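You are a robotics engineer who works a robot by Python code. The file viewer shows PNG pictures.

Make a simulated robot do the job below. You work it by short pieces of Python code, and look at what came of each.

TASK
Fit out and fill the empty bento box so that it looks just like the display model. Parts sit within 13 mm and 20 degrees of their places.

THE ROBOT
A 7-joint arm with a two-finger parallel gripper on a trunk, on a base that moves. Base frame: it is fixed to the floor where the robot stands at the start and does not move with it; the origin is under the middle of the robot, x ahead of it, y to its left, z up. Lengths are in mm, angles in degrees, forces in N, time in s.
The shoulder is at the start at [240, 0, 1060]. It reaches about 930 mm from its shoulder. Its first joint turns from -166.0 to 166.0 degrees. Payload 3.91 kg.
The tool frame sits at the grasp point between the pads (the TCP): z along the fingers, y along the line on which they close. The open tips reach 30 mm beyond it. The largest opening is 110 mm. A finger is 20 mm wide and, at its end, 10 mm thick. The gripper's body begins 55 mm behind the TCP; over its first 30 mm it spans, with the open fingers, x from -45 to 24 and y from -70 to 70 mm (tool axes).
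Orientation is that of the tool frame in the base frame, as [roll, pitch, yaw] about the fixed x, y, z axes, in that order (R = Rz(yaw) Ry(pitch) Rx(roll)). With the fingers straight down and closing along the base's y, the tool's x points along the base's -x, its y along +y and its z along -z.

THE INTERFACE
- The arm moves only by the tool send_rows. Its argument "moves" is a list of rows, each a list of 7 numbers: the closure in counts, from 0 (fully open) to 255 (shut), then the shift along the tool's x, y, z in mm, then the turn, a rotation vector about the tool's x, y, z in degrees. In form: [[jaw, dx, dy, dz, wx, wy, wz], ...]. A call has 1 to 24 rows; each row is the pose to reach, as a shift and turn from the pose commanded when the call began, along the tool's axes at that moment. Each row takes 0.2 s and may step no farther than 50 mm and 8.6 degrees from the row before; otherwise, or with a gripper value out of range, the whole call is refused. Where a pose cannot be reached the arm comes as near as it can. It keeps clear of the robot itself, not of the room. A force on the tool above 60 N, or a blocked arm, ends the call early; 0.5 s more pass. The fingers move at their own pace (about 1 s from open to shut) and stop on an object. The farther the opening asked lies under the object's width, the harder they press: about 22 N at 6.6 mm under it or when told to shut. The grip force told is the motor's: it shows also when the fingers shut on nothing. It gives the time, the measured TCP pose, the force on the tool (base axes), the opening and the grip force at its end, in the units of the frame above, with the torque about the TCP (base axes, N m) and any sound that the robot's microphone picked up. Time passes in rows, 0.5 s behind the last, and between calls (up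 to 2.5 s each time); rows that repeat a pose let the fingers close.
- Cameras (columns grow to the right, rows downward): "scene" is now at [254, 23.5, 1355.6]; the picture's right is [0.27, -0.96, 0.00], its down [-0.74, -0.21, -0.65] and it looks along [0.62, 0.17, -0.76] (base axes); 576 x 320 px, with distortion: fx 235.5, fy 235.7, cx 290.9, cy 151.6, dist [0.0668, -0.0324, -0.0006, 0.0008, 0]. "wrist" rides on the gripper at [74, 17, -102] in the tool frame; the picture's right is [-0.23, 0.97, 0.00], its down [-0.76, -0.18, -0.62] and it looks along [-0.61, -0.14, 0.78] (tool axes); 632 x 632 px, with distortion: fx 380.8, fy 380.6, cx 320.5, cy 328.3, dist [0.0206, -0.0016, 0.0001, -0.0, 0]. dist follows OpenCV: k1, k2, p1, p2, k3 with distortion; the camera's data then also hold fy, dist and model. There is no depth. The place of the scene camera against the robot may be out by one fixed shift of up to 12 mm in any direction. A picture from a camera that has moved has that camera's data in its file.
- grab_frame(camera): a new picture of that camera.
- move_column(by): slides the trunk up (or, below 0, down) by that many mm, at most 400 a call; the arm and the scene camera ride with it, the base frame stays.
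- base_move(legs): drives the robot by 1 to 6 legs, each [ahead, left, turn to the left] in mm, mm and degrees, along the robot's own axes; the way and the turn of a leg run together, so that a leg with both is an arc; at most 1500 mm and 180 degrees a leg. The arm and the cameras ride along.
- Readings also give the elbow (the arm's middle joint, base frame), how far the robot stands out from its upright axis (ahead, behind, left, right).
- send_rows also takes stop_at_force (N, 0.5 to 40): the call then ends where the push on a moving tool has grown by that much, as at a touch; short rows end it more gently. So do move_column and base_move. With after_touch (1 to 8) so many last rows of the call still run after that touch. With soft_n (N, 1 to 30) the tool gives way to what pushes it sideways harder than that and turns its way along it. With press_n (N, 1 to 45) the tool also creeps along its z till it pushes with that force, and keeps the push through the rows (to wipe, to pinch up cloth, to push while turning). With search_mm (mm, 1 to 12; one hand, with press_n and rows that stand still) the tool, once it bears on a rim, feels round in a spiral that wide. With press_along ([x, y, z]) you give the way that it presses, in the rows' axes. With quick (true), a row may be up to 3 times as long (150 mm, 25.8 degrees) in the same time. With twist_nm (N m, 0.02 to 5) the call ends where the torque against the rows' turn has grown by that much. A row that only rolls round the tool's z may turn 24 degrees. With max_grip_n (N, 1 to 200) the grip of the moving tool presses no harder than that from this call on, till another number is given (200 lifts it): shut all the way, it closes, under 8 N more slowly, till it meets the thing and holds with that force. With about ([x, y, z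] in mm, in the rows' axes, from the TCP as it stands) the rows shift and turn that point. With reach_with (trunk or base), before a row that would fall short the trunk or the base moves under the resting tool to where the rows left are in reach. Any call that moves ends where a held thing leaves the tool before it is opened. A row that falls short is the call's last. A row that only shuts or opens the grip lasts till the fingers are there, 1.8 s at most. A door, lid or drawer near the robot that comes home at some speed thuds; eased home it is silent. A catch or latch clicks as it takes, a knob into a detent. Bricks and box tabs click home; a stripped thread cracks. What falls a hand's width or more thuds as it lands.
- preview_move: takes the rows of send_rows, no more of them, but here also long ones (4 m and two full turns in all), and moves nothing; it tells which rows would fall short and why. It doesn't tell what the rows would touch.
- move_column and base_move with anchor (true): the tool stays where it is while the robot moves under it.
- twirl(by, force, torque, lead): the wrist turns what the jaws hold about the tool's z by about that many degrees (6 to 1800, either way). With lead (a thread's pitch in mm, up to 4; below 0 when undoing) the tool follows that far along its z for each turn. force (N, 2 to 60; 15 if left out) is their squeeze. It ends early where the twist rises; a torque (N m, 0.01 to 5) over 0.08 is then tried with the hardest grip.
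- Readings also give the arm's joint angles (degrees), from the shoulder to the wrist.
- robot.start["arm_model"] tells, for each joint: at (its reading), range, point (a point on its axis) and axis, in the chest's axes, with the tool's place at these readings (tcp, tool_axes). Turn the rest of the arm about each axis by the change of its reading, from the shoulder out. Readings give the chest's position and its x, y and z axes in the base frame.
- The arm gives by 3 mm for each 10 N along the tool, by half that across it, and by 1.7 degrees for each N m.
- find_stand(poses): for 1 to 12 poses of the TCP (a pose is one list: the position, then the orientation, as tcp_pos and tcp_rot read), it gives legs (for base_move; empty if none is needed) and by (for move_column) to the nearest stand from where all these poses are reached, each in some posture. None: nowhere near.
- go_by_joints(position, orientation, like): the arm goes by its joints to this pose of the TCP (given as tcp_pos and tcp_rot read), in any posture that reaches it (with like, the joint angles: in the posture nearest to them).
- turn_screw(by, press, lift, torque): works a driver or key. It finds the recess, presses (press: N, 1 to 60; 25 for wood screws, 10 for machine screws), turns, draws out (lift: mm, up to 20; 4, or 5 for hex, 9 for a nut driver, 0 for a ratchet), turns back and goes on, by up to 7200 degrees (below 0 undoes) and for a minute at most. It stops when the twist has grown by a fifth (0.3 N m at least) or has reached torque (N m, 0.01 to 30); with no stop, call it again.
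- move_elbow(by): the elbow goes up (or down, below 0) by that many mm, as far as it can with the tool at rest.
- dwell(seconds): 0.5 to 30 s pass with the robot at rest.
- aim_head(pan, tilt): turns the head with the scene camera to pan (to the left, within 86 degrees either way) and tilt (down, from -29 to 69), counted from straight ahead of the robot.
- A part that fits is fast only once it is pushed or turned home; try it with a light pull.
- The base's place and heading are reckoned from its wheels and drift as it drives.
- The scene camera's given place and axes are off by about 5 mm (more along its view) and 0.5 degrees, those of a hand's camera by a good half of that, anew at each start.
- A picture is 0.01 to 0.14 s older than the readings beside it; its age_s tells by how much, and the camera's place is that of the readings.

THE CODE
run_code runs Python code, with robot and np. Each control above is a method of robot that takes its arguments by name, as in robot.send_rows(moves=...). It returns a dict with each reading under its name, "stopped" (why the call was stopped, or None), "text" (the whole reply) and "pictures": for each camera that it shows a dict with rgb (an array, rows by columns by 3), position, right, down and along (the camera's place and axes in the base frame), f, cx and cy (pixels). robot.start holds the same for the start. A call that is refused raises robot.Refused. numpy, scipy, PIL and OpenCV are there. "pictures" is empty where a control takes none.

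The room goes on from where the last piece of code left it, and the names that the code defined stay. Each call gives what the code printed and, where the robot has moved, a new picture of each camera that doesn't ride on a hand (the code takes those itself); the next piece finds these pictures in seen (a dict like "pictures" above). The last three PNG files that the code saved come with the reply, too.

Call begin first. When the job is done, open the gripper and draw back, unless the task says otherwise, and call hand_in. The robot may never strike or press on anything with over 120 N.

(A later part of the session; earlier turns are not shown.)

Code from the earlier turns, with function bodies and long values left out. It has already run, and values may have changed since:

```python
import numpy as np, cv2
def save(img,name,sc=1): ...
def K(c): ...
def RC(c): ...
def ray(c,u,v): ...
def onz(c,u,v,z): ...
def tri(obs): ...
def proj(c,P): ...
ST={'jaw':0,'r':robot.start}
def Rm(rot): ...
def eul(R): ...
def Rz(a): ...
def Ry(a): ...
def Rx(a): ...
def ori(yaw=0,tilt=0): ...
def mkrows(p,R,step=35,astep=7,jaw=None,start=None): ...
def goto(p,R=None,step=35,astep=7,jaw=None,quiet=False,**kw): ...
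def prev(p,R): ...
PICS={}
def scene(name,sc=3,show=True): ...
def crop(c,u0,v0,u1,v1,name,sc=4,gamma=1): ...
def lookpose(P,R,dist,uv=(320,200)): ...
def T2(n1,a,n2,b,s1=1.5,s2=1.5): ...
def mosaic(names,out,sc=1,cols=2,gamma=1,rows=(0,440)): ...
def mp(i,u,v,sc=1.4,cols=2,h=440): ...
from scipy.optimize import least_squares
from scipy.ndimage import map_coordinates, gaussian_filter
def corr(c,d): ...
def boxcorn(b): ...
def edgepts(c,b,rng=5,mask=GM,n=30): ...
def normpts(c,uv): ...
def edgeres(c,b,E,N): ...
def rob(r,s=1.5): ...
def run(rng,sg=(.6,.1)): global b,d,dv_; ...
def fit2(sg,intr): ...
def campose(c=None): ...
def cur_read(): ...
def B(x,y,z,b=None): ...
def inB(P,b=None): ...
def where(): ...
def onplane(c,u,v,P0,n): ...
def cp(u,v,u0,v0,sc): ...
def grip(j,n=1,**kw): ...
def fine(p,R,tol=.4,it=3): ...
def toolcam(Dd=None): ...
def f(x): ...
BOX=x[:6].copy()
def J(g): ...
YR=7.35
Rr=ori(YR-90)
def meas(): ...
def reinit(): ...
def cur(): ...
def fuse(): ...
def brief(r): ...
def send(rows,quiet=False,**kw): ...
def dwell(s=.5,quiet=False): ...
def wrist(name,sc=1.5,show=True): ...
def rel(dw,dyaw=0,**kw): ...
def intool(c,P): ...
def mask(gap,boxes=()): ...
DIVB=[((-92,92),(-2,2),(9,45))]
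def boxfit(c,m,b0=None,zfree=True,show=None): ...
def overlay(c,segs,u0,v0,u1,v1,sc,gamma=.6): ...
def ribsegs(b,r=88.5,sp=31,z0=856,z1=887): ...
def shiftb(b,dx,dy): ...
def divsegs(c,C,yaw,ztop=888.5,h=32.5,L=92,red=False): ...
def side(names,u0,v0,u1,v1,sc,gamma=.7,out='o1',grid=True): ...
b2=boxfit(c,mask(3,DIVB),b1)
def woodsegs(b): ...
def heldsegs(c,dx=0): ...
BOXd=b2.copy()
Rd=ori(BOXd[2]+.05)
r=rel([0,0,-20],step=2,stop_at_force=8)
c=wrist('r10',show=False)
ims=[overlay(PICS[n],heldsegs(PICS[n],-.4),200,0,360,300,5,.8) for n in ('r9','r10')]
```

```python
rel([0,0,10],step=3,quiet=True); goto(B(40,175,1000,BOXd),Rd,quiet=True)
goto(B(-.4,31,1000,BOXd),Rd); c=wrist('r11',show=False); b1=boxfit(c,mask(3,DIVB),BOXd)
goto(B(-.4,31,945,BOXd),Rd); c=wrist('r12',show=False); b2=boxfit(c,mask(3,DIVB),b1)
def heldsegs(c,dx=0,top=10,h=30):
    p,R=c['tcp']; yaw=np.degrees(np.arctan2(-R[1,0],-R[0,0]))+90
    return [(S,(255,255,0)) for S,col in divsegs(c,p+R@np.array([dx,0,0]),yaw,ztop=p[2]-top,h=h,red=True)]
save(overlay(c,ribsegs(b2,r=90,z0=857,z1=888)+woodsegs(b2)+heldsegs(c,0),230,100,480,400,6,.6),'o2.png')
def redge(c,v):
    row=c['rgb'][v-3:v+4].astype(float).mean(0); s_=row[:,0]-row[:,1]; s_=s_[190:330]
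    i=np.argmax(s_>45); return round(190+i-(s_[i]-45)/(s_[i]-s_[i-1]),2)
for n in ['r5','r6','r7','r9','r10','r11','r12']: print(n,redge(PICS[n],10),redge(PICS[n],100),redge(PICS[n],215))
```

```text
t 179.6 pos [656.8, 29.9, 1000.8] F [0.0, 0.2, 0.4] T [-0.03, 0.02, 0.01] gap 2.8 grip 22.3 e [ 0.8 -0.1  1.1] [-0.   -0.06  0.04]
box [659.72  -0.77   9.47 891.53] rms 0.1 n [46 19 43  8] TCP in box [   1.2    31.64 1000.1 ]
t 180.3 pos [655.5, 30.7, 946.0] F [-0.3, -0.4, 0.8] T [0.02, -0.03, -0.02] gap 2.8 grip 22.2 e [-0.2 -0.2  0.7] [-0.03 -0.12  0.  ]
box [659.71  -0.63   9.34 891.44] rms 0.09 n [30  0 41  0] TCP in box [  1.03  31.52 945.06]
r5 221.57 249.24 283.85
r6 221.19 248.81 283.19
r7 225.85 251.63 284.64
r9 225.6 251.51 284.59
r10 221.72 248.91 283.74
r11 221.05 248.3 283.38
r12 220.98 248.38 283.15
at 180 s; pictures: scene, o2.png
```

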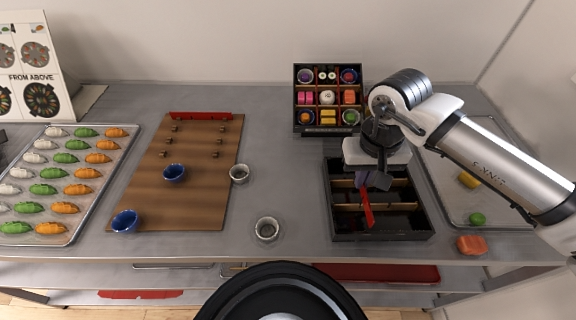

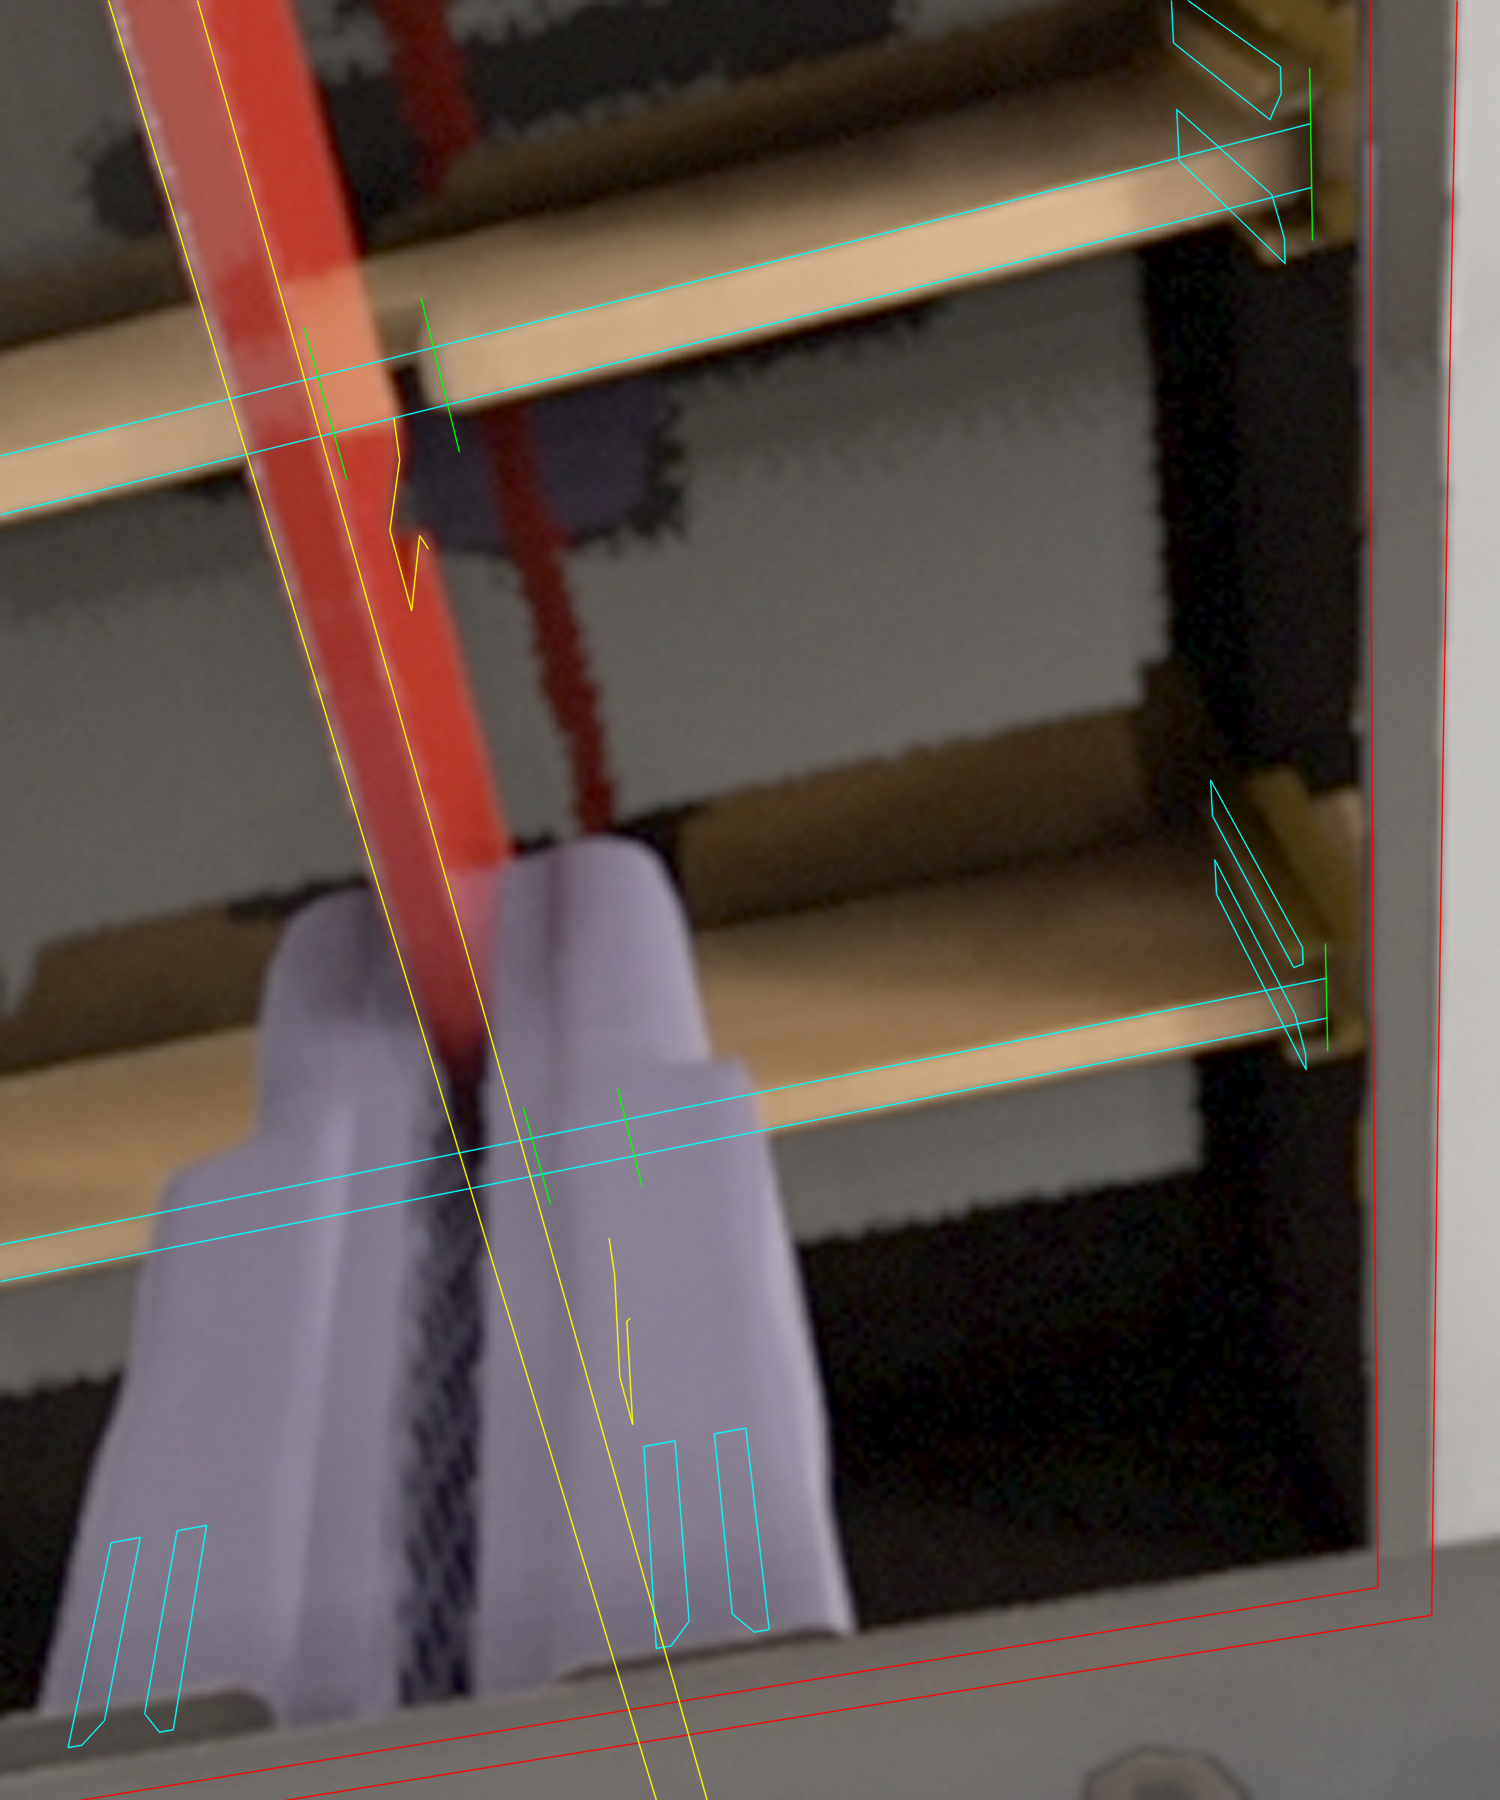

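```python
def linepts(c,A,Bp,out,m,rng=5,n=40,sign=1,thr=2):
    g=gaussian_filter((c['rgb'].astype(float)).mean(2),0.6)*sign; res=[]
    for t in np.linspace(0,1,n):
        P=A+(Bp-A)*t; q=proj(c,[P,P+(Bp-A)*.01,P+out])
        if not(8<q[0,0]<624 and 8<q[0,1]<624) or m[int(q[0,1]),int(q[0,0])]: continue
        tg=q[1]-q[0]; tg/=np.linalg.norm(tg); nn=np.array([-tg[1],tg[0]])
        if nn@(q[2]-q[0])<0: nn=-nn
        ss=np.arange(-rng,rng+.01,.25)
        v=np.mean([map_coordinates(g,[q[0,1]+ss*nn[1]+k*tg[1],q[0,0]+ss*nn[0]+k*tg[0]],order=1) for k in (-2,-1,0,1,2)],0)
        dv=gaussian_filter(np.gradient(v),1.5); i=np.argmax(dv)
        if i<2 or i>len(ss)-3 or dv[i]<thr: continue
        res.append(q[0]+nn*ss[i])
    return np.array(res)
def woodx(c,b,m):
    o=[]
    for xx in (-29.15,32.85):
        pts=linepts(c,B(xx,-80,887,b),B(xx,80,887,b),Rz(b[2])@np.array([1.,0,0]),m,sign=-1)
        X=np.array([inB(onz(c,*q,887),b) for q in pts]); o.append(np.median(X[:,0])-xx)
    return np.array(o)
def locate(c,b,m):
    b=boxfit(c,m,b); w_=woodx(c,b,m); b2=shiftb(b,w_.mean(),0); print('   wood',w_.round(2),'TCP in box',inB(c['tcp'][0],b2).round(2),'yaw err',(np.degrees(np.arctan2(-c['tcp'][1][1,0],-c['tcp'][1][0,0]))-b[2]).round(2)); return b2
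for n in ['r4','r5','r6','r7','r11','r12']: print(n); bb=locate(PICS[n],BOXd,mask(3,DIVB))
```

```text
r4
box [660.82  -0.32   9.63 891.98] rms 0.12 n [50 19 43 12] TCP in box [   0.54   31.33 1045.01]
   wood [-0.42  0.  ] TCP in box [   0.75   31.33 1045.01] yaw err -0.11
r5
box [661.01  -0.16   9.35 891.72] rms 0.12 n [45 19 43  6] TCP in box [  0.1   30.88 995.03]
   wood [-0.49 -0.34] TCP in box [  0.52  30.88 995.03] yaw err 0.29
r6
box [660.99   0.12   9.21 892.2 ] rms 0.1 n [30  0 40  0] TCP in box [  0.01  30.56 941.97]
   wood [-0.59 -0.44] TCP in box [  0.52  30.56 941.97] yaw err 0.44
r7
box [661.06  -0.3    9.24 891.35] rms 0.22 n [21  0 36  0] TCP in box [ -0.37  31.44 926.17]
Traceback (most recent call last):
  File "code51", line 23, in <module>
    for n in ['r4','r5','r6','r7','r11','r12']: print(n); bb=locate(PICS[n],BOXd,mask(3,DIVB))
                                                             ~~~~~~^^^^^^^^^^^^^^^^^^^^^^^^^^^
  File "code51", line 22, in locate
    b=boxfit(c,m,b); w_=woodx(c,b,m); b2=shiftb(b,w_.mean(),0); print('   wood',w_.round(2),'TCP in box',inB(c['tcp'][0],b2).round(2),'yaw err',(np.degrees(np.arctan2(-c['tcp'][1][1,0],-c['tcp'][1][0,0]))-b[2]).round(2)); return b2
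                        ~~~~~^^^^^^^
  File "code51", line 19, in woodx
    X=np.array([inB(onz(c,*q,887),b) for q in pts]); o.append(np.median(X[:,0])-xx)
                                                                        ~^^^^^
IndexError: too many indices for array: array is 1-dimensional, but 2 were indexed
at 180 s; pictures: none, as the robot has not moved
```

```python
def woodx(c,b,m):
    o=[]
    for xx in (-29.15,32.85):
        pts=linepts(c,B(xx,-80,887,b),B(xx,80,887,b),Rz(b[2])@np.array([1.,0,0]),m,sign=-1)
        if len(pts)<4: continue
        X=np.array([inB(onz(c,*q,887),b) for q in pts]); o.append(np.median(X[:,0])-xx)
    return np.array(o)
for n in ['r7','r11','r12']: print(n); bb=locate(PICS[n],BOXd,mask(3,DIVB))
```

```text
r7
box [661.06  -0.3    9.24 891.35] rms 0.22 n [21  0 36  0] TCP in box [ -0.37  31.44 926.17]
   wood [-2.35] TCP in box [  1.98  31.44 926.17] yaw err 0.02
r11
box [659.72  -0.77   9.47 891.53] rms 0.1 n [46 19 43  8] TCP in box [   1.2    31.64 1000.1 ]
   wood [-0.6  -0.35] TCP in box [   1.68   31.64 1000.1 ] yaw err -0.21
r12
box [661.08  -0.41   9.35 891.44] rms 0.09 n [31  0 41  0] TCP in box [ -0.35  31.53 945.06]
   wood [-1.05 -1.11] TCP in box [  0.73  31.53 945.06] yaw err -0.09
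at 180 s; pictures: none, as the robot has not moved
```

```python
def servo(tx,ty,zs,b,tol=.45,sf=6):
    for z in zs:
        for it in range(4):
            if it==0:
                r=rel([0,0,z-cur()[0][2]],step=2,stop_at_force=sf,quiet=True)
                if r['stopped']: return b,False
            c=wrist('sv',show=False); b=locate(c,b,mask(3,DIVB)); e=np.array([tx,ty])-inB(c['tcp'][0],b)[:2]
            print('      z',z,'e',e.round(2),'redge',redge(c,10),'F',ST['r']['force'],'T',ST['r']['torque'])
            if np.abs(e).max()<tol: break
            rel(Rz(b[2])@np.array([*np.clip(e,-2,2),0]),quiet=True)
    return b,True
BOXd,ok=servo(.3,30.8,[939,935,933],bb)
```

```text
box [660.07  -0.89   9.39 892.1 ] rms 0.09 n [28  0 39  0] TCP in box [  0.72  31.82 938.92]
   wood [0.33 0.47] TCP in box [  0.32  31.82 938.92] yaw err -0.14
      z 939 e [-0.02 -1.02] redge 220.97 F [-0.3, -0.5, -0.5] T [-0.02, 0.0, 0.0]
box [660.48  -0.85   9.37 892.07] rms 0.11 n [28  0 39  0] TCP in box [  0.27  30.88 938.88]
   wood [-0.1  0. ] TCP in box [  0.32  30.88 938.88] yaw err -0.11
      z 939 e [-0.02 -0.08] redge 220.75 F [-0.3, -1.0, 0.5] T [-0.02, -0.04, -0.03]
box [660.4   -0.59   9.38 892.24] rms 0.09 n [25  0 38  0] TCP in box [  0.31  30.63 934.92]
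   wood [-0.05  0.16] TCP in box [  0.26  30.63 934.92] yaw err -0.11
      z 935 e [0.04 0.17] redge 221.0 F [-0.1, -0.7, 0.3] T [0.01, 0.0, 0.0]
box [660.6   -1.36   9.39 892.09] rms 0.13 n [24  0 38  0] TCP in box [  0.26  31.49 932.95]
   wood [-0.29 -0.22] TCP in box [  0.51  31.49 932.95] yaw err -0.13
      z 933 e [-0.21 -0.69] redge 221.09 F [-0.1, -0.3, 0.8] T [-0.01, 0.01, -0.01]
box [660.24  -0.66   9.4  892.15] rms 0.1 n [25  0 38  0] TCP in box [  0.31  30.02 932.89]
   wood [-0.19 -0.14] TCP in box [  0.48  30.02 932.89] yaw err -0.14
      z 933 e [-0.18  0.78] redge 220.8 F [-0.5, 0.3, 0.3] T [0.0, -0.01, -0.02]
box [659.97   0.02   9.4  892.08] rms 0.11 n [25  0 38  0] TCP in box [  0.32  29.98 932.84]
   wood [-0.28 -0.14] TCP in box [  0.53  29.98 932.84] yaw err -0.14
      z 933 e [-0.23  0.82] redge 220.94 F [0.3, -0.5, -0.6] T [-0.01, 0.04, -0.01]
box [659.88  -0.66   9.4  892.1 ] rms 0.1 n [24  0 38  0] TCP in box [  0.35  31.5  932.84]
   wood [-0.28 -0.14] TCP in box [  0.57  31.5  932.84] yaw err -0.13
      z 933 e [-0.27 -0.7 ] redge 221.05 F [0.4, -0.5, -0.4] T [-0.02, 0.0, -0.02]
at 186 s; pictures: scene
```

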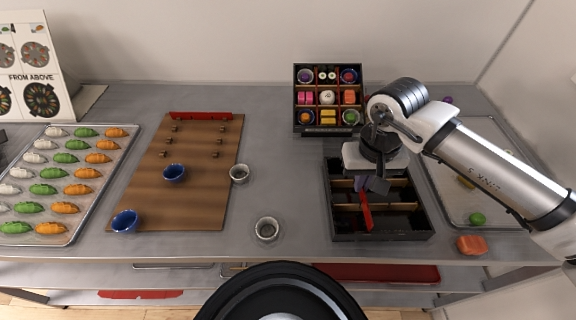

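```python
rel(Rz(BOXd[2])@np.array([-.3,-.4,0]),quiet=True)
BOXd,ok=servo(.3,30.8,[930,927,924,920],BOXd,tol=.95)
print(ok); wrist('r13')
```

```text
box [659.72  -0.96   9.38 892.78] rms 0.09 n [23  0 37  0] TCP in box [  0.03  30.6  929.9 ]
   wood [0.58 0.93] TCP in box [ -0.72  30.6  929.9 ] yaw err -0.11
      z 930 e [1.02 0.2 ] redge 220.98 F [-0.3, -0.1, -0.9] T [-0.04, 0.01, 0.0]
box [660.46  -0.67   9.37 892.73] rms 0.12 n [23  0 37  0] TCP in box [  0.21  30.6  929.81]
   wood [0.74 1.09] TCP in box [ -0.71  30.6  929.81] yaw err -0.11
      z 930 e [1.01 0.2 ] redge 221.04 F [0.1, -0.3, -0.2] T [-0.01, 0.0, -0.02]
box [661.35  -0.39   9.39 891.75] rms 0.1 n [23  0 37  0] TCP in box [  0.18  30.64 929.76]
   wood [-0.54 -0.57] TCP in box [  0.74  30.64 929.76] yaw err -0.12
      z 930 e [-0.44  0.16] redge 220.81 F [-0.1, -0.5, 0.0] T [-0.01, -0.06, -0.02]
box [660.81  -0.44   9.36 891.29] rms 0.12 n [22  0 36  0] TCP in box [  0.71  30.6  927.  ]
   wood [-0.19 -0.45] TCP in box [  1.03  30.6  927.  ] yaw err -0.09
      z 927 e [-0.73  0.2 ] redge 221.19 F [-3.8, -1.1, 1.4] T [0.03, 0.0, 0.01]
box [660.5   -0.43   9.33 890.87] rms 0.11 n [21  0 36  0] TCP in box [  1.    30.55 924.  ]
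   wood [-0.09 -0.56] TCP in box [  1.32  30.55 924.  ] yaw err -0.07
      z 924 e [-1.02  0.25] redge 220.99 F [-2.6, -0.2, 1.7] T [0.01, -0.02, 0.01]
box [660.17  -0.36   9.31 891.87] rms 0.12 n [20  0 35  0] TCP in box [  0.35  30.64 924.04]
   wood [-0.35 -0.42] TCP in box [  0.73  30.64 924.04] yaw err -0.06
      z 924 e [-0.43  0.16] redge 221.17 F [-0.7, -0.5, -0.6] T [-0.02, 0.04, -0.02]
box [659.89  -0.92   9.26 890.57] rms 0.09 n [19  0 35  0] TCP in box [  0.65  31.13 920.12]
   wood [-0.48 -1.1 ] TCP in box [  1.44  31.13 920.12] yaw err -0.01
      z 920 e [-1.14 -0.33] redge 221.05 F [0.9, 0.0, -0.7] T [0.0, 0.01, 0.02]
box [659.2   -1.54   9.28 891.81] rms 0.11 n [17  0 34  0] TCP in box [  0.34  31.33 920.13]
   wood [0.51 0.  ] TCP in box [  0.08  31.33 920.13] yaw err -0.02
      z 920 e [ 0.22 -0.53] redge 220.92 F [2.4, 1.0, -0.8] T [-0.02, -0.13, -0.01]
True
at 191 s; pictures: scene, r13.png
```

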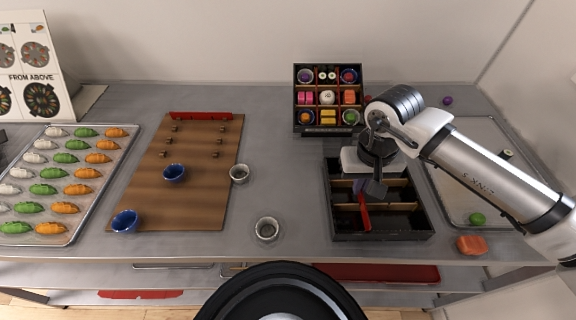

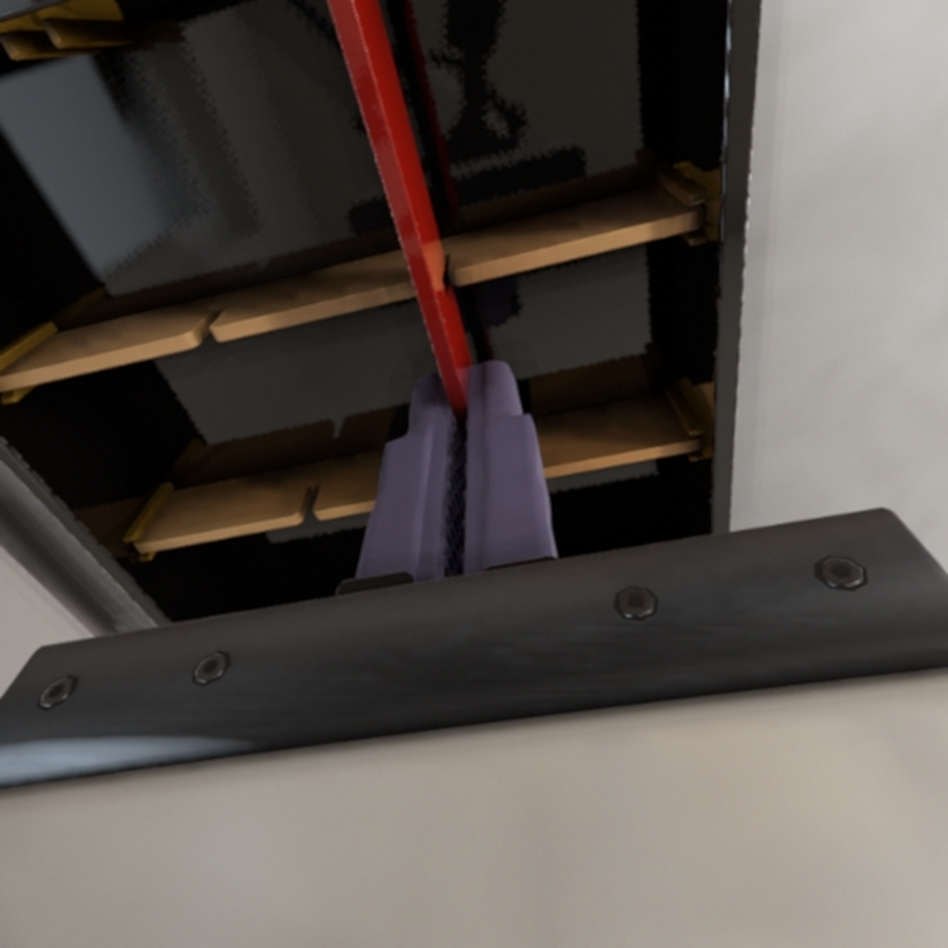

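```python
def sink(zend,dz=4,sf=8):
    while cur()[0][2]>zend+.3:
        F=np.array(ST['r']['force']); d_=np.where(np.abs(F[:2])>1.6,np.sign(F[:2])*.5,0)
        r=rel([d_[0],d_[1],-min(dz,cur()[0][2]-zend)],step=2,stop_at_force=sf)
        if r['stopped'] or r['force'][2]>5: return r
    return r
r=sink(893); dwell(); c=wrist('r14'); print(redge(c,10))
```

```text
t 192.0 pos [656.1, 29.6, 916.2] F [0.5, 0.4, 0.3] T [0.02, 0.01, 0.02] gap 2.8 grip 21.9 e [ 0.8  0.5 -0. ] [-0.04  0.02 -0.02]
t 192.8 pos [655.2, 30.6, 911.7] F [0.1, -0.4, -0.2] T [0.02, -0.02, 0.01] gap 2.8 grip 22.1 e [ 0.1  0.8 -0.3] [-0.04  0.02 -0.  ]
t 193.5 pos [655.0, 29.5, 909.6] F [-0.4, 2.4, 2.5] T [0.04, -0.07, -0.02] gap 2.8 grip 22.4 e [-0.4 -0.5  0.7] [ 0.08 -0.09  0.09]
t 194.4 pos [655.8, 30.2, 906.3] F [0.9, 0.1, 0.0] T [-0.02, 0.01, 0.02] gap 2.8 grip 21.6 e [ 0.8 -0.5  1.1] [-0.01  0.08 -0.12]
t 195.3 pos [656.0, 28.9, 899.8] F [-0.7, 0.3, 0.3] T [0.02, -0.02, -0.03] gap 2.8 grip 21.7 e [ 0.9  0.  -0.6] [-0.   -0.04  0.04]
t 196.0 pos [656.9, 30.9, 896.6] F [-0.1, 1.1, 1.8] T [-0.03, 0.13, 0.02] gap 2.8 grip 22.0 e [0.7 0.7 0.2] [ 0.11  0.08 -0.12]
t 196.5 pos [656.9, 30.9, 896.2] F [2.0, 0.4, 7.4] T [0.0, 0.13, 0.01] gap 2.8 grip 22.1 e [0.7 0.6 3. ] [ 0.02  0.07 -0.1 ]
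t 197.1 pos [656.9, 30.9, 896.2] F [0.3, 0.2, 7.9] T [-0.05, 0.11, 0.01] gap 2.8 grip 21.7 e [0.7 0.6 3. ] [ 0.02  0.07 -0.1 ]
    ['mean force: [0.37, -0.12, 7.73]']
221.2
at 197 s; pictures: scene, r14.png
```

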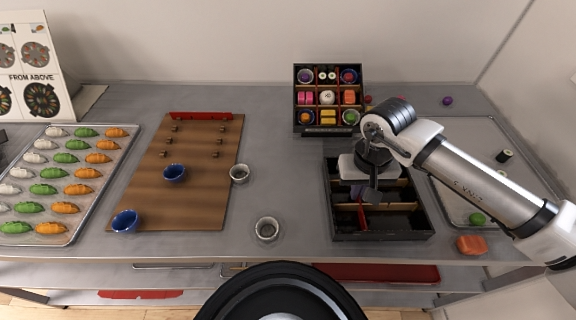

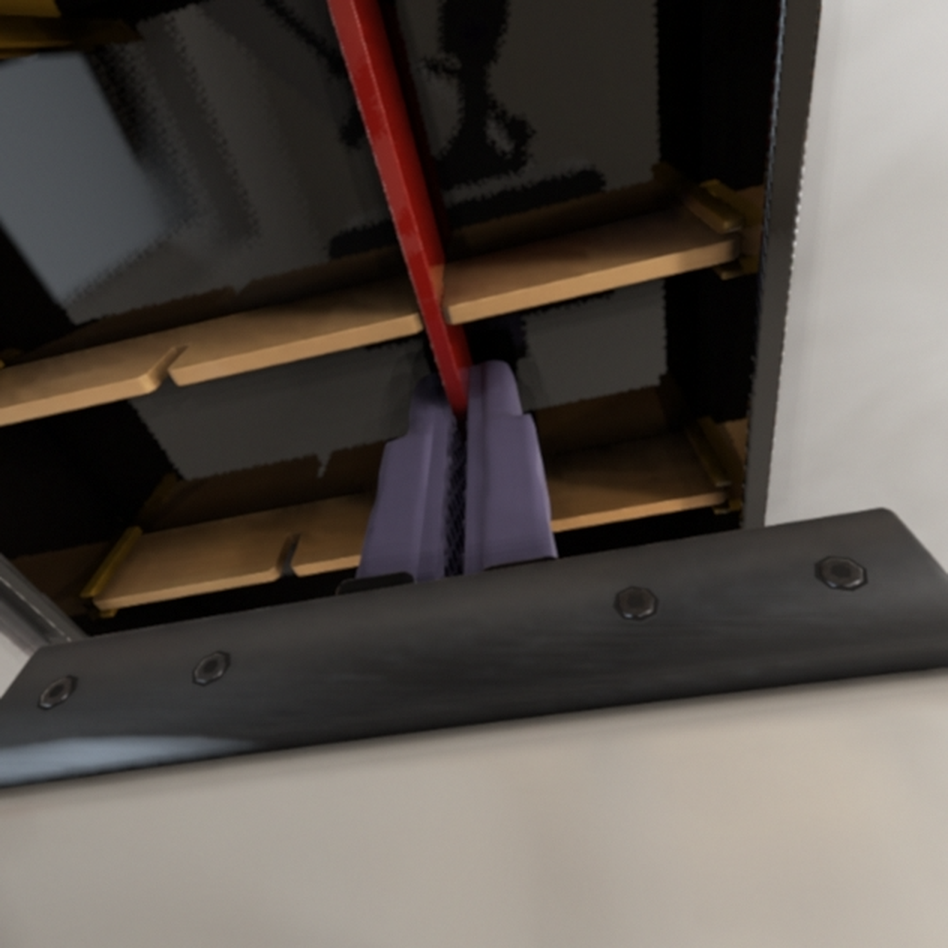

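```python
rel([0,0,3],step=2,quiet=True); grip(J(24),2); rel([0,0,60],step=20); goto(B(0,31,1060,BOXd),Rd,quiet=True)
goto(B(-20,200,1060,BOXd),ori(-40),quiet=True)
R2c=PICS['r3']['tcp'][0]+Rr@np.array([0.5,47.7,0]); R2c[2]=899
goto(R2c+[0,0,140],Rr,jaw=J(36),quiet=True); goto(R2c+[0,0,40],Rr); c=wrist('u1',show=False)
print(redge(c,10))
save(overlay(c,divsegs(c,R2c,YR,red=True,h=30),200,0,450,400,3,.7),'o2.png')
```

```text
t 198.6 pos [656.9, 30.9, 896.4] F [0.2, 0.1, 0.1] T [-0.01, -0.02, -0.02] gap 23.6 grip 0.0 e [0.7 0.6 0.1] [ 0.04  0.06 -0.1 ]
    ['mean force: [0.18, -0.13, 0.1]']
t 199.6 pos [656.4, 29.4, 956.7] F [0.1, -0.7, -0.3] T [-0.02, -0.01, 0.01] gap 23.6 grip 0.1 e [ 0.8 -0.5  1. ] [-0.11  0.03  0.06]
t 207.0 pos [865.2, 492.5, 940.3] F [-0.1, 0.7, 0.6] T [0.0, 0.0, 0.01] gap 36.0 grip 0.0 e [-0.6 -0.1  1.3] [-0.07 -0.11 -0.18]
247.84
at 207 s; pictures: scene, o2.png
```

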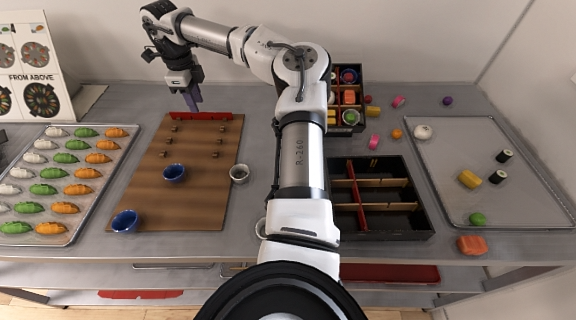

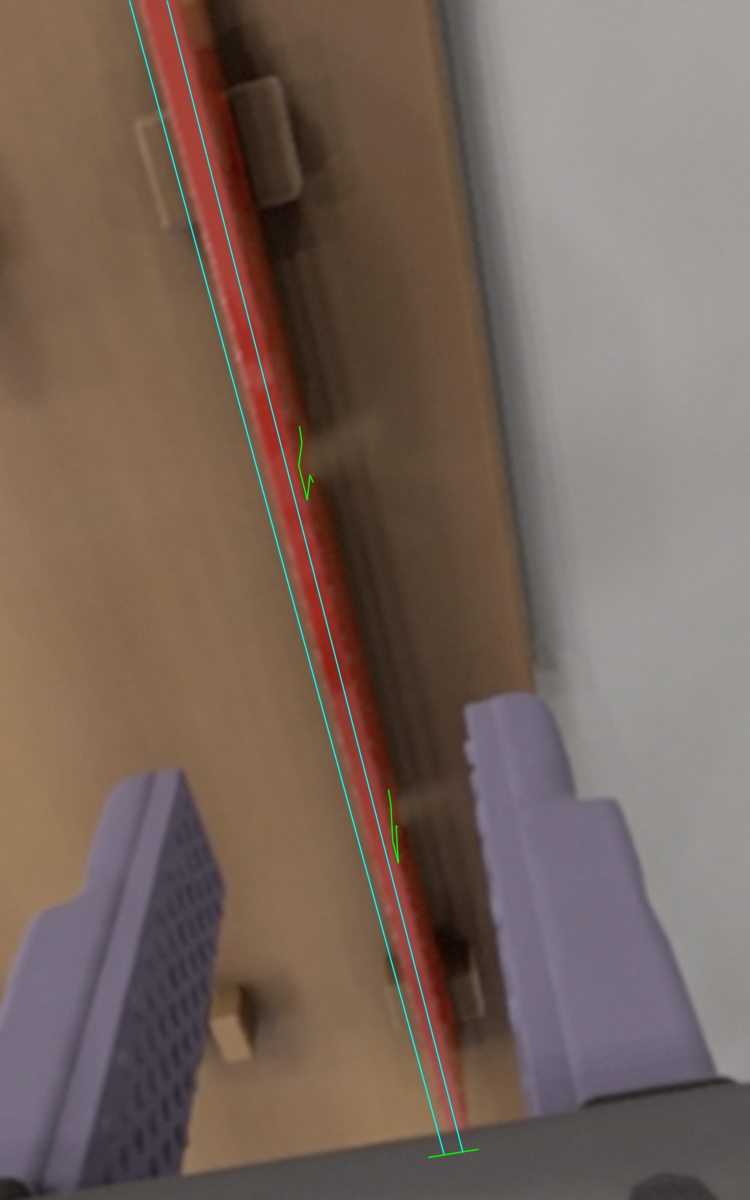

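```python
R2c=R2c+Rr@np.array([0,1.1,0]); goto(R2c,Rr,step=12); grip(J(10),quiet=True); grip(255,2); dwell(); wrist('u3',show=False)
side(['p2','r3','u3'],210,10,310,110,6)
rel([0,0,15],step=3,stop_at_force=12); rel([0,0,60],step=15); rel([0,0,70],quiet=True)
goto(B(-20,200,1045,BOXd),ori(BOXd[2]-45),quiet=True)
Rd=ori(BOXd[2]+.05)
r=goto(B(0,-31,1000,BOXd),Rd); print(r['joint angles']); c=wrist('u4',show=False); b0=locate(c,BOXd,mask(3,DIVB))
r=goto(B(0,-31,945,b0),Rd); c=wrist('u5',show=False); b1=locate(c,b0,mask(3,DIVB)); print(redge(c,10),redge(c,100),redge(c,215))
save(overlay(c,ribsegs(b1,r=90,z0=857,z1=888)+woodsegs(b1)+heldsegs(c,0),200,100,500,400,5,.6),'o2.png')
```

```text
t 208.2 pos [866.1, 493.0, 898.9] F [0.1, 0.1, -0.8] T [-0.01, -0.01, 0.0] gap 36.0 grip 0.0 e [-1.2  0.4  0.7] [-0.03 -0.07 -0.14]
t 209.9 pos [866.3, 493.0, 898.9] F [0.8, -0.6, -0.8] T [0.01, -0.07, 0.05] gap 2.9 grip 22.1 e [-1.2  0.4  0.7] [-0.03 -0.07 -0.14]
    ['mean force: [0.38, 0.31, -0.2]']
t 210.4 pos [866.2, 493.0, 898.9] F [0.8, -1.2, 1.2] T [0.02, -0.03, 0.06] gap 2.9 grip 22.2 e [-1.2  0.4  0.7] [-0.03 -0.07 -0.14]
    ['mean force: [0.94, -0.12, -0.2]']
t 212.0 pos [868.3, 492.7, 915.6] F [-0.4, -0.3, -0.3] T [-0.01, -0.02, 0.05] gap 2.9 grip 22.6 e [ 0.1 -0.1  1.3] [ 0.01 -0.07 -0.22]
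t 213.4 pos [867.6, 491.6, 974.8] F [-0.5, 0.2, 0.5] T [0.0, 0.0, -0.02] gap 2.9 grip 22.0 e [-0.4 -1.5  0.6] [-0.02 -0.07 -0.2 ]
t 219.7 pos [664.4, -32.8, 1001.0] F [1.1, 0.3, 0.3] T [-0.02, -0.01, -0.02] gap 2.9 grip 22.2 e [-0.8 -0.4  0.8] [ 0.17  0.09 -0.04]
[100.9, 97.6, -69.5, 125.0, -71.5, 101.9, -154.3]
box [655.64  -2.06   9.3  890.81] rms 0.07 n [44 28 38  0] TCP in box [   3.78  -31.08 1000.07]
code51:22: RuntimeWarning: Mean of empty slice.
  b=boxfit(c,m,b); w_=woodx(c,b,m); b2=shiftb(b,w_.mean(),0); print('   wood',w_.round(2),'TCP in box',inB(c['tcp'][0],b2).round(2),'yaw err',(np.degrees(np.arctan2(-c['tcp'][1][1,0],-c['tcp'][1][0,0]))-b[2]).round(2)); return b2
numpy/_core/_methods.py:144: RuntimeWarning: invalid value encountered in scalar divide
  ret = ret.dtype.type(ret / rcount)
   wood [] TCP in box [nan nan nan] yaw err 0.03
Traceback (most recent call last):
  File "code57", line 8, in <module>
    r=goto(B(0,-31,945,b0),Rd); c=wrist('u5',show=False); b1=locate(c,b0,mask(3,DIVB)); print(redge(c,10),redge(c,100),redge(c,215))
  File "code3", line 29, in goto
    if len(rows)<=24: return send(rows,quiet,**kw)
                             ~~~~^^^^^^^^^^^^^^^^^
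  File "code27", line 20, in send
    r=robot.send_rows(moves=rows,**kw); ST['r']=r; ST['jaw']=rows[-1][0]
Refused: NaN is not a number from -1500 to 1500
at 220 s; pictures: scene, o1.png
```

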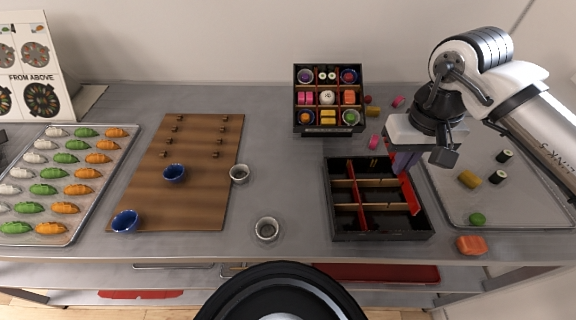

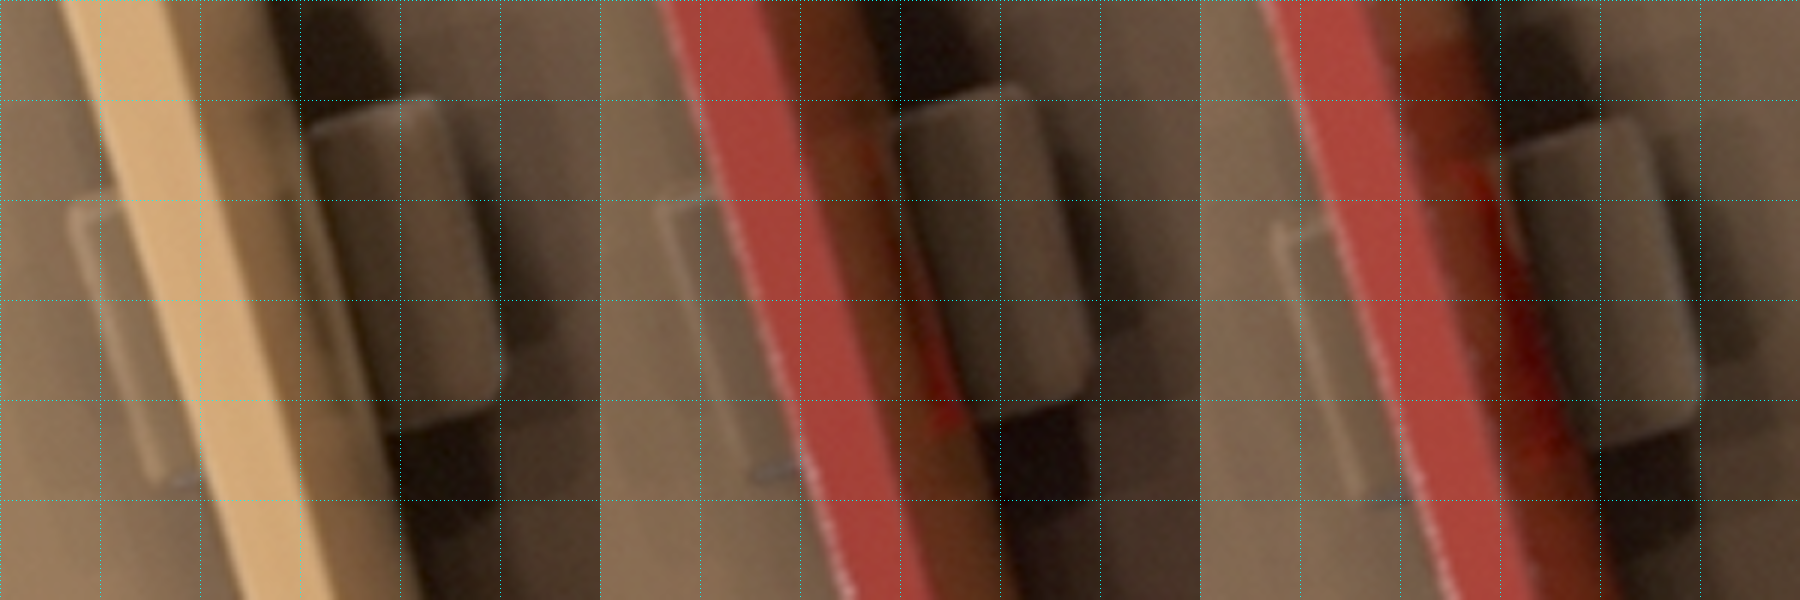

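```python
c=PICS['u4']
save(overlay(c,ribsegs(BOXd,r=90,z0=857,z1=888)+woodsegs(BOXd)+heldsegs(c,-1.3),60,0,632,400,3,.6),'o2.png')
print(woodx(c,BOXd,mask(3,DIVB)))
```

```text
[1.37155151 1.1472542 ]
at 220 s; pictures: o2.png
```

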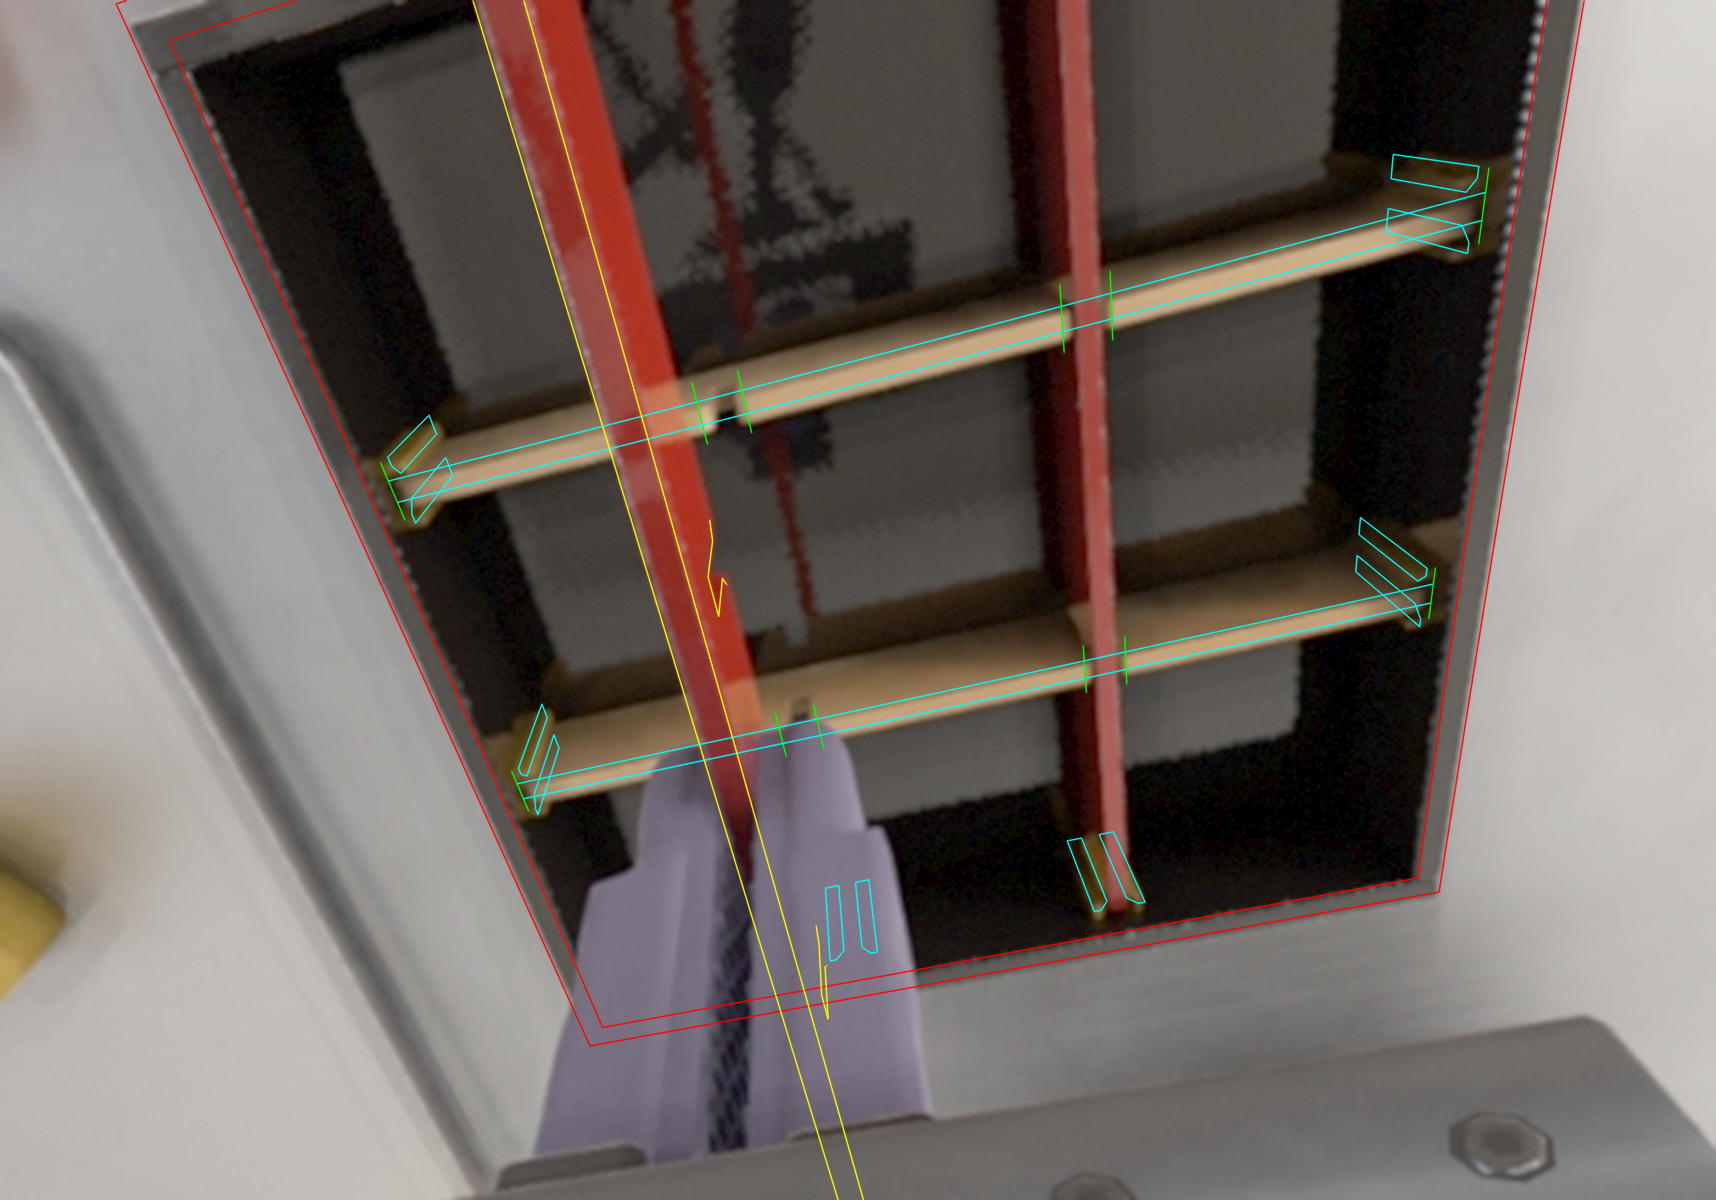

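```python
def woodx(c,b,m):
    o=[]; z=b[5]-4.8
    for xx in (-29.15,32.85):
        pts=linepts(c,B(xx,-80,z,b),B(xx,80,z,b),Rz(b[2])@np.array([1.,0,0]),m,sign=-1,rng=7)
        if len(pts)<4: continue
        X=np.array([inB(onz(c,*q,z),b) for q in pts]); o.append(np.median(X[:,0])-xx)
    return np.array(o)
def boxfit(c,m,b0=None,rngs=(10,5,3),sides=(0,1,2,3),quiet=False):
    b=np.array(BOX if b0 is None else b0,float).copy()
    for rng in rngs:
        E=edgepts(c,b,rng,m,n=50); E=E[np.isin(E[:,0],sides)]; N=normpts(c,E[:,1:])
        def f(x):
            bb=b.copy(); bb[:3]=x[:3]; bb[5]=x[3]; f.r=edgeres(c,bb,E,N)
            return np.r_[rob(f.r/.3)*.5,(x[3]-BOX[5])/1.5,(x[:2]-b[:2])/20]
        o=least_squares(f,np.r_[b[:3],b[5]]); b[:3]=o.x[:3]; b[5]=o.x[3]; f(o.x)
    if not quiet: print('box',b[[0,1,2,5]].round(2),'rms',np.sqrt(np.median(f.r**2)).round(2),'n',np.bincount(E[:,0].astype(int),minlength=4),'TCP in box',inB(c['tcp'][0],b).round(2))
    return b
def locate(c,b,m):
    b=boxfit(c,m,b,rngs=(6,4,3),sides=(0,2),quiet=True); w_=woodx(c,b,m); assert len(w_)
    b2=shiftb(b,w_.mean(),0); print('   wood',w_.round(2),'zrim',b[5].round(1),'TCP in box',inB(c['tcp'][0],b2).round(2),'yaw err',(np.degrees(np.arctan2(-c['tcp'][1][1,0],-c['tcp'][1][0,0]))-b[2]).round(2)); return b2
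for n in ['r6','r7','r12','r13','u4']: b0=locate(PICS[n],BOXd,mask(3,DIVB))
r=goto(B(-1,-31.3,945,b0),Rd); c=wrist('u5',show=False); b1=locate(c,b0,mask(3,DIVB)); print(redge(c,10),redge(c,100),redge(c,215))
save(np.hstack([overlay(PICS[n],heldsegs(PICS[n],0),260,130,330,260,8,.6) for n in ('r12','u5')]),'o2.png')
```

```text
wood [1.08 1.09] zrim 892.2 TCP in box [  0.68  30.56 941.97] yaw err 0.44
   wood [-0.28 -0.45] zrim 891.3 TCP in box [  1.75  31.43 926.17] yaw err 0.03
   wood [0.83 0.88] zrim 891.4 TCP in box [  0.55  31.52 945.06] yaw err -0.09
   wood [ 0.26 -0.22] zrim 891.8 TCP in box [  0.05  31.33 920.13] yaw err -0.03
   wood [1.59 1.64] zrim 890.8 TCP in box [  -1.7   -31.08 1000.07] yaw err 0.03
t 221.2 pos [664.6, -33.4, 945.7] F [0.2, 0.1, 0.0] T [0.03, -0.02, 0.02] gap 2.9 grip 22.4 e [-0.4 -1.4  0.9] [ 0.24  0.07 -0.12]
   wood [-0.91 -1.12] zrim 890.7 TCP in box [ -0.08 -32.17 945.08] yaw err -0.05
221.8 249.35 284.18
at 221 s; pictures: scene, o2.png
```

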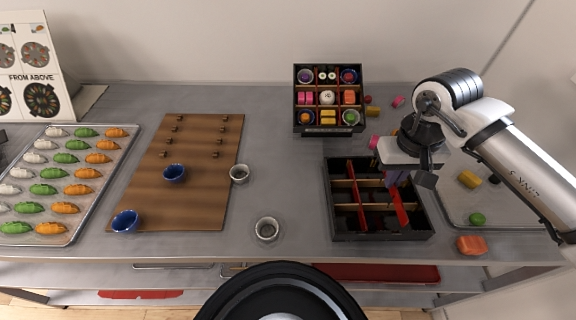

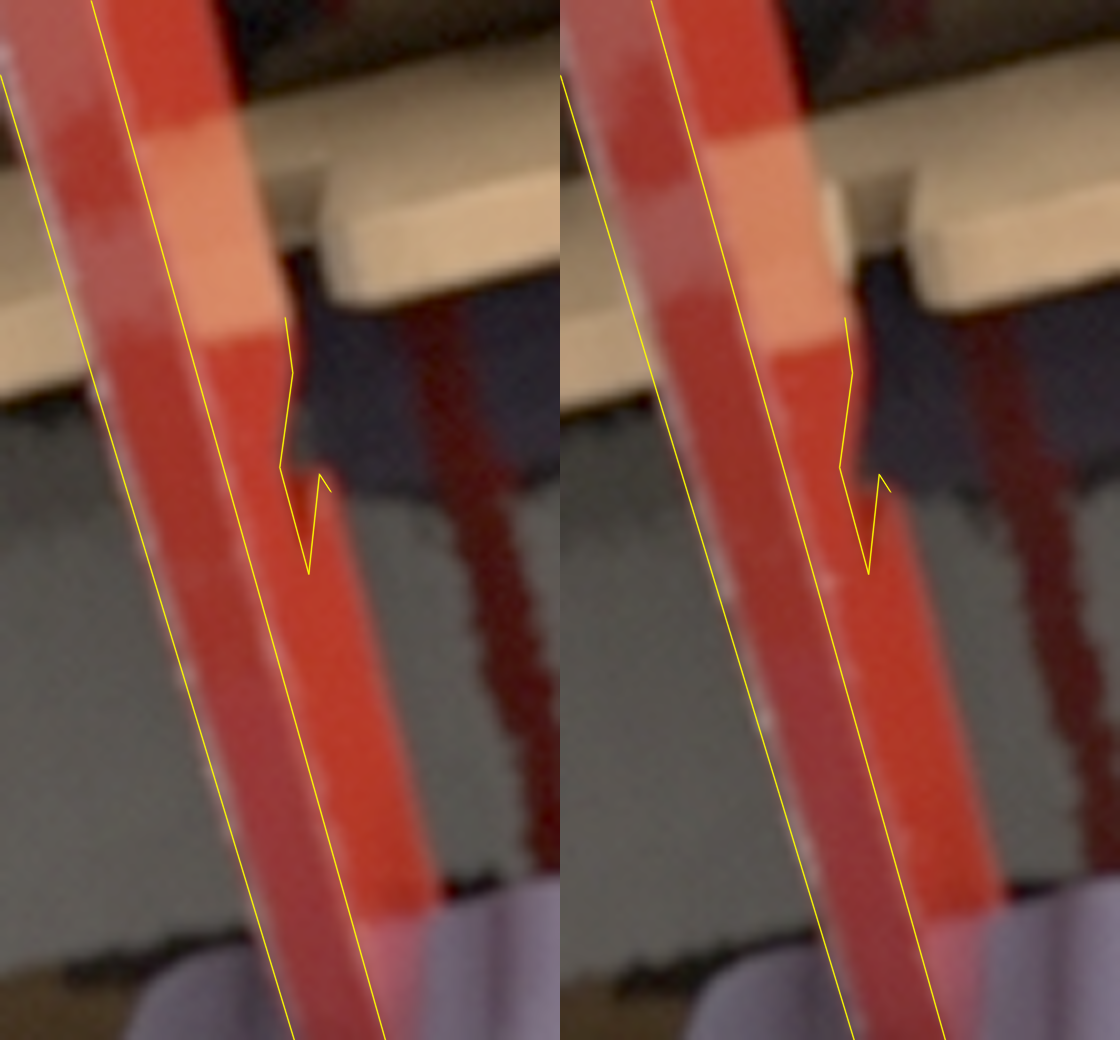

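```python
BOXd,ok=servo(-.9,-31.4,[939,935,933],b1,tol=.65)
if ok: BOXd,ok=servo(-.9,-31.4,[930,927,923],BOXd,tol=1.1)
print(ok); c=wrist('u6')
```

```text
wood [ 0.17 -0.14] zrim 892.0 TCP in box [ -0.07 -31.65 938.93] yaw err -0.06
      z 939 e [-0.83  0.25] redge 221.76 F [-0.2, 0.0, 0.6] T [0.02, -0.01, 0.0]
   wood [0.37 0.15] zrim 892.1 TCP in box [ -1.12 -30.49 938.92] yaw err -0.05
      z 939 e [ 0.22 -0.91] redge 221.66 F [-0.1, 0.3, 0.1] T [0.02, 0.01, -0.03]
   wood [0.28 0.  ] zrim 892.1 TCP in box [ -1.03 -30.58 938.92] yaw err -0.08
      z 939 e [ 0.13 -0.82] redge 221.71 F [-0.2, 0.2, -0.1] T [0.0, 0.02, 0.03]
   wood [0.1 0. ] zrim 891.2 TCP in box [ -1.03 -32.22 938.99] yaw err -0.1
      z 939 e [0.13 0.82] redge 221.53 F [-0.4, -0.1, -0.4] T [0.0, -0.02, -0.01]
   wood [-0.18 -0.42] zrim 892.4 TCP in box [ -0.39 -31.25 934.9 ] yaw err -0.07
      z 935 e [-0.51 -0.15] redge 221.67 F [0.8, 0.3, -0.2] T [0.01, 0.0, -0.02]
   wood [0.31 0.14] zrim 891.3 TCP in box [ -0.7  -31.18 932.98] yaw err -0.25
      z 933 e [-0.2  -0.22] redge 221.89 F [-0.9, 0.3, 1.5] T [0.0, -0.13, 0.01]
   wood [ 0.   -0.28] zrim 892.7 TCP in box [ -0.49 -32.36 929.92] yaw err -0.11
      z 930 e [-0.41  0.96] redge 221.76 F [-0.1, -0.1, 0.6] T [-0.01, -0.01, 0.01]
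   wood [ 0.09 -0.14] zrim 892.2 TCP in box [ -0.47 -31.91 927.  ] yaw err -0.09
      z 927 e [-0.43  0.51] redge 221.69 F [-0.3, 0.2, -0.1] T [-0.01, -0.02, -0.02]
   wood [ 0.09 -0.14] zrim 891.9 TCP in box [ -0.48 -31.65 923.02] yaw err -0.11
      z 923 e [-0.42  0.25] redge 221.8 F [0.5, 0.1, 0.2] T [0.0, 0.0, -0.01]
True
at 228 s; pictures: scene, u6.png
```

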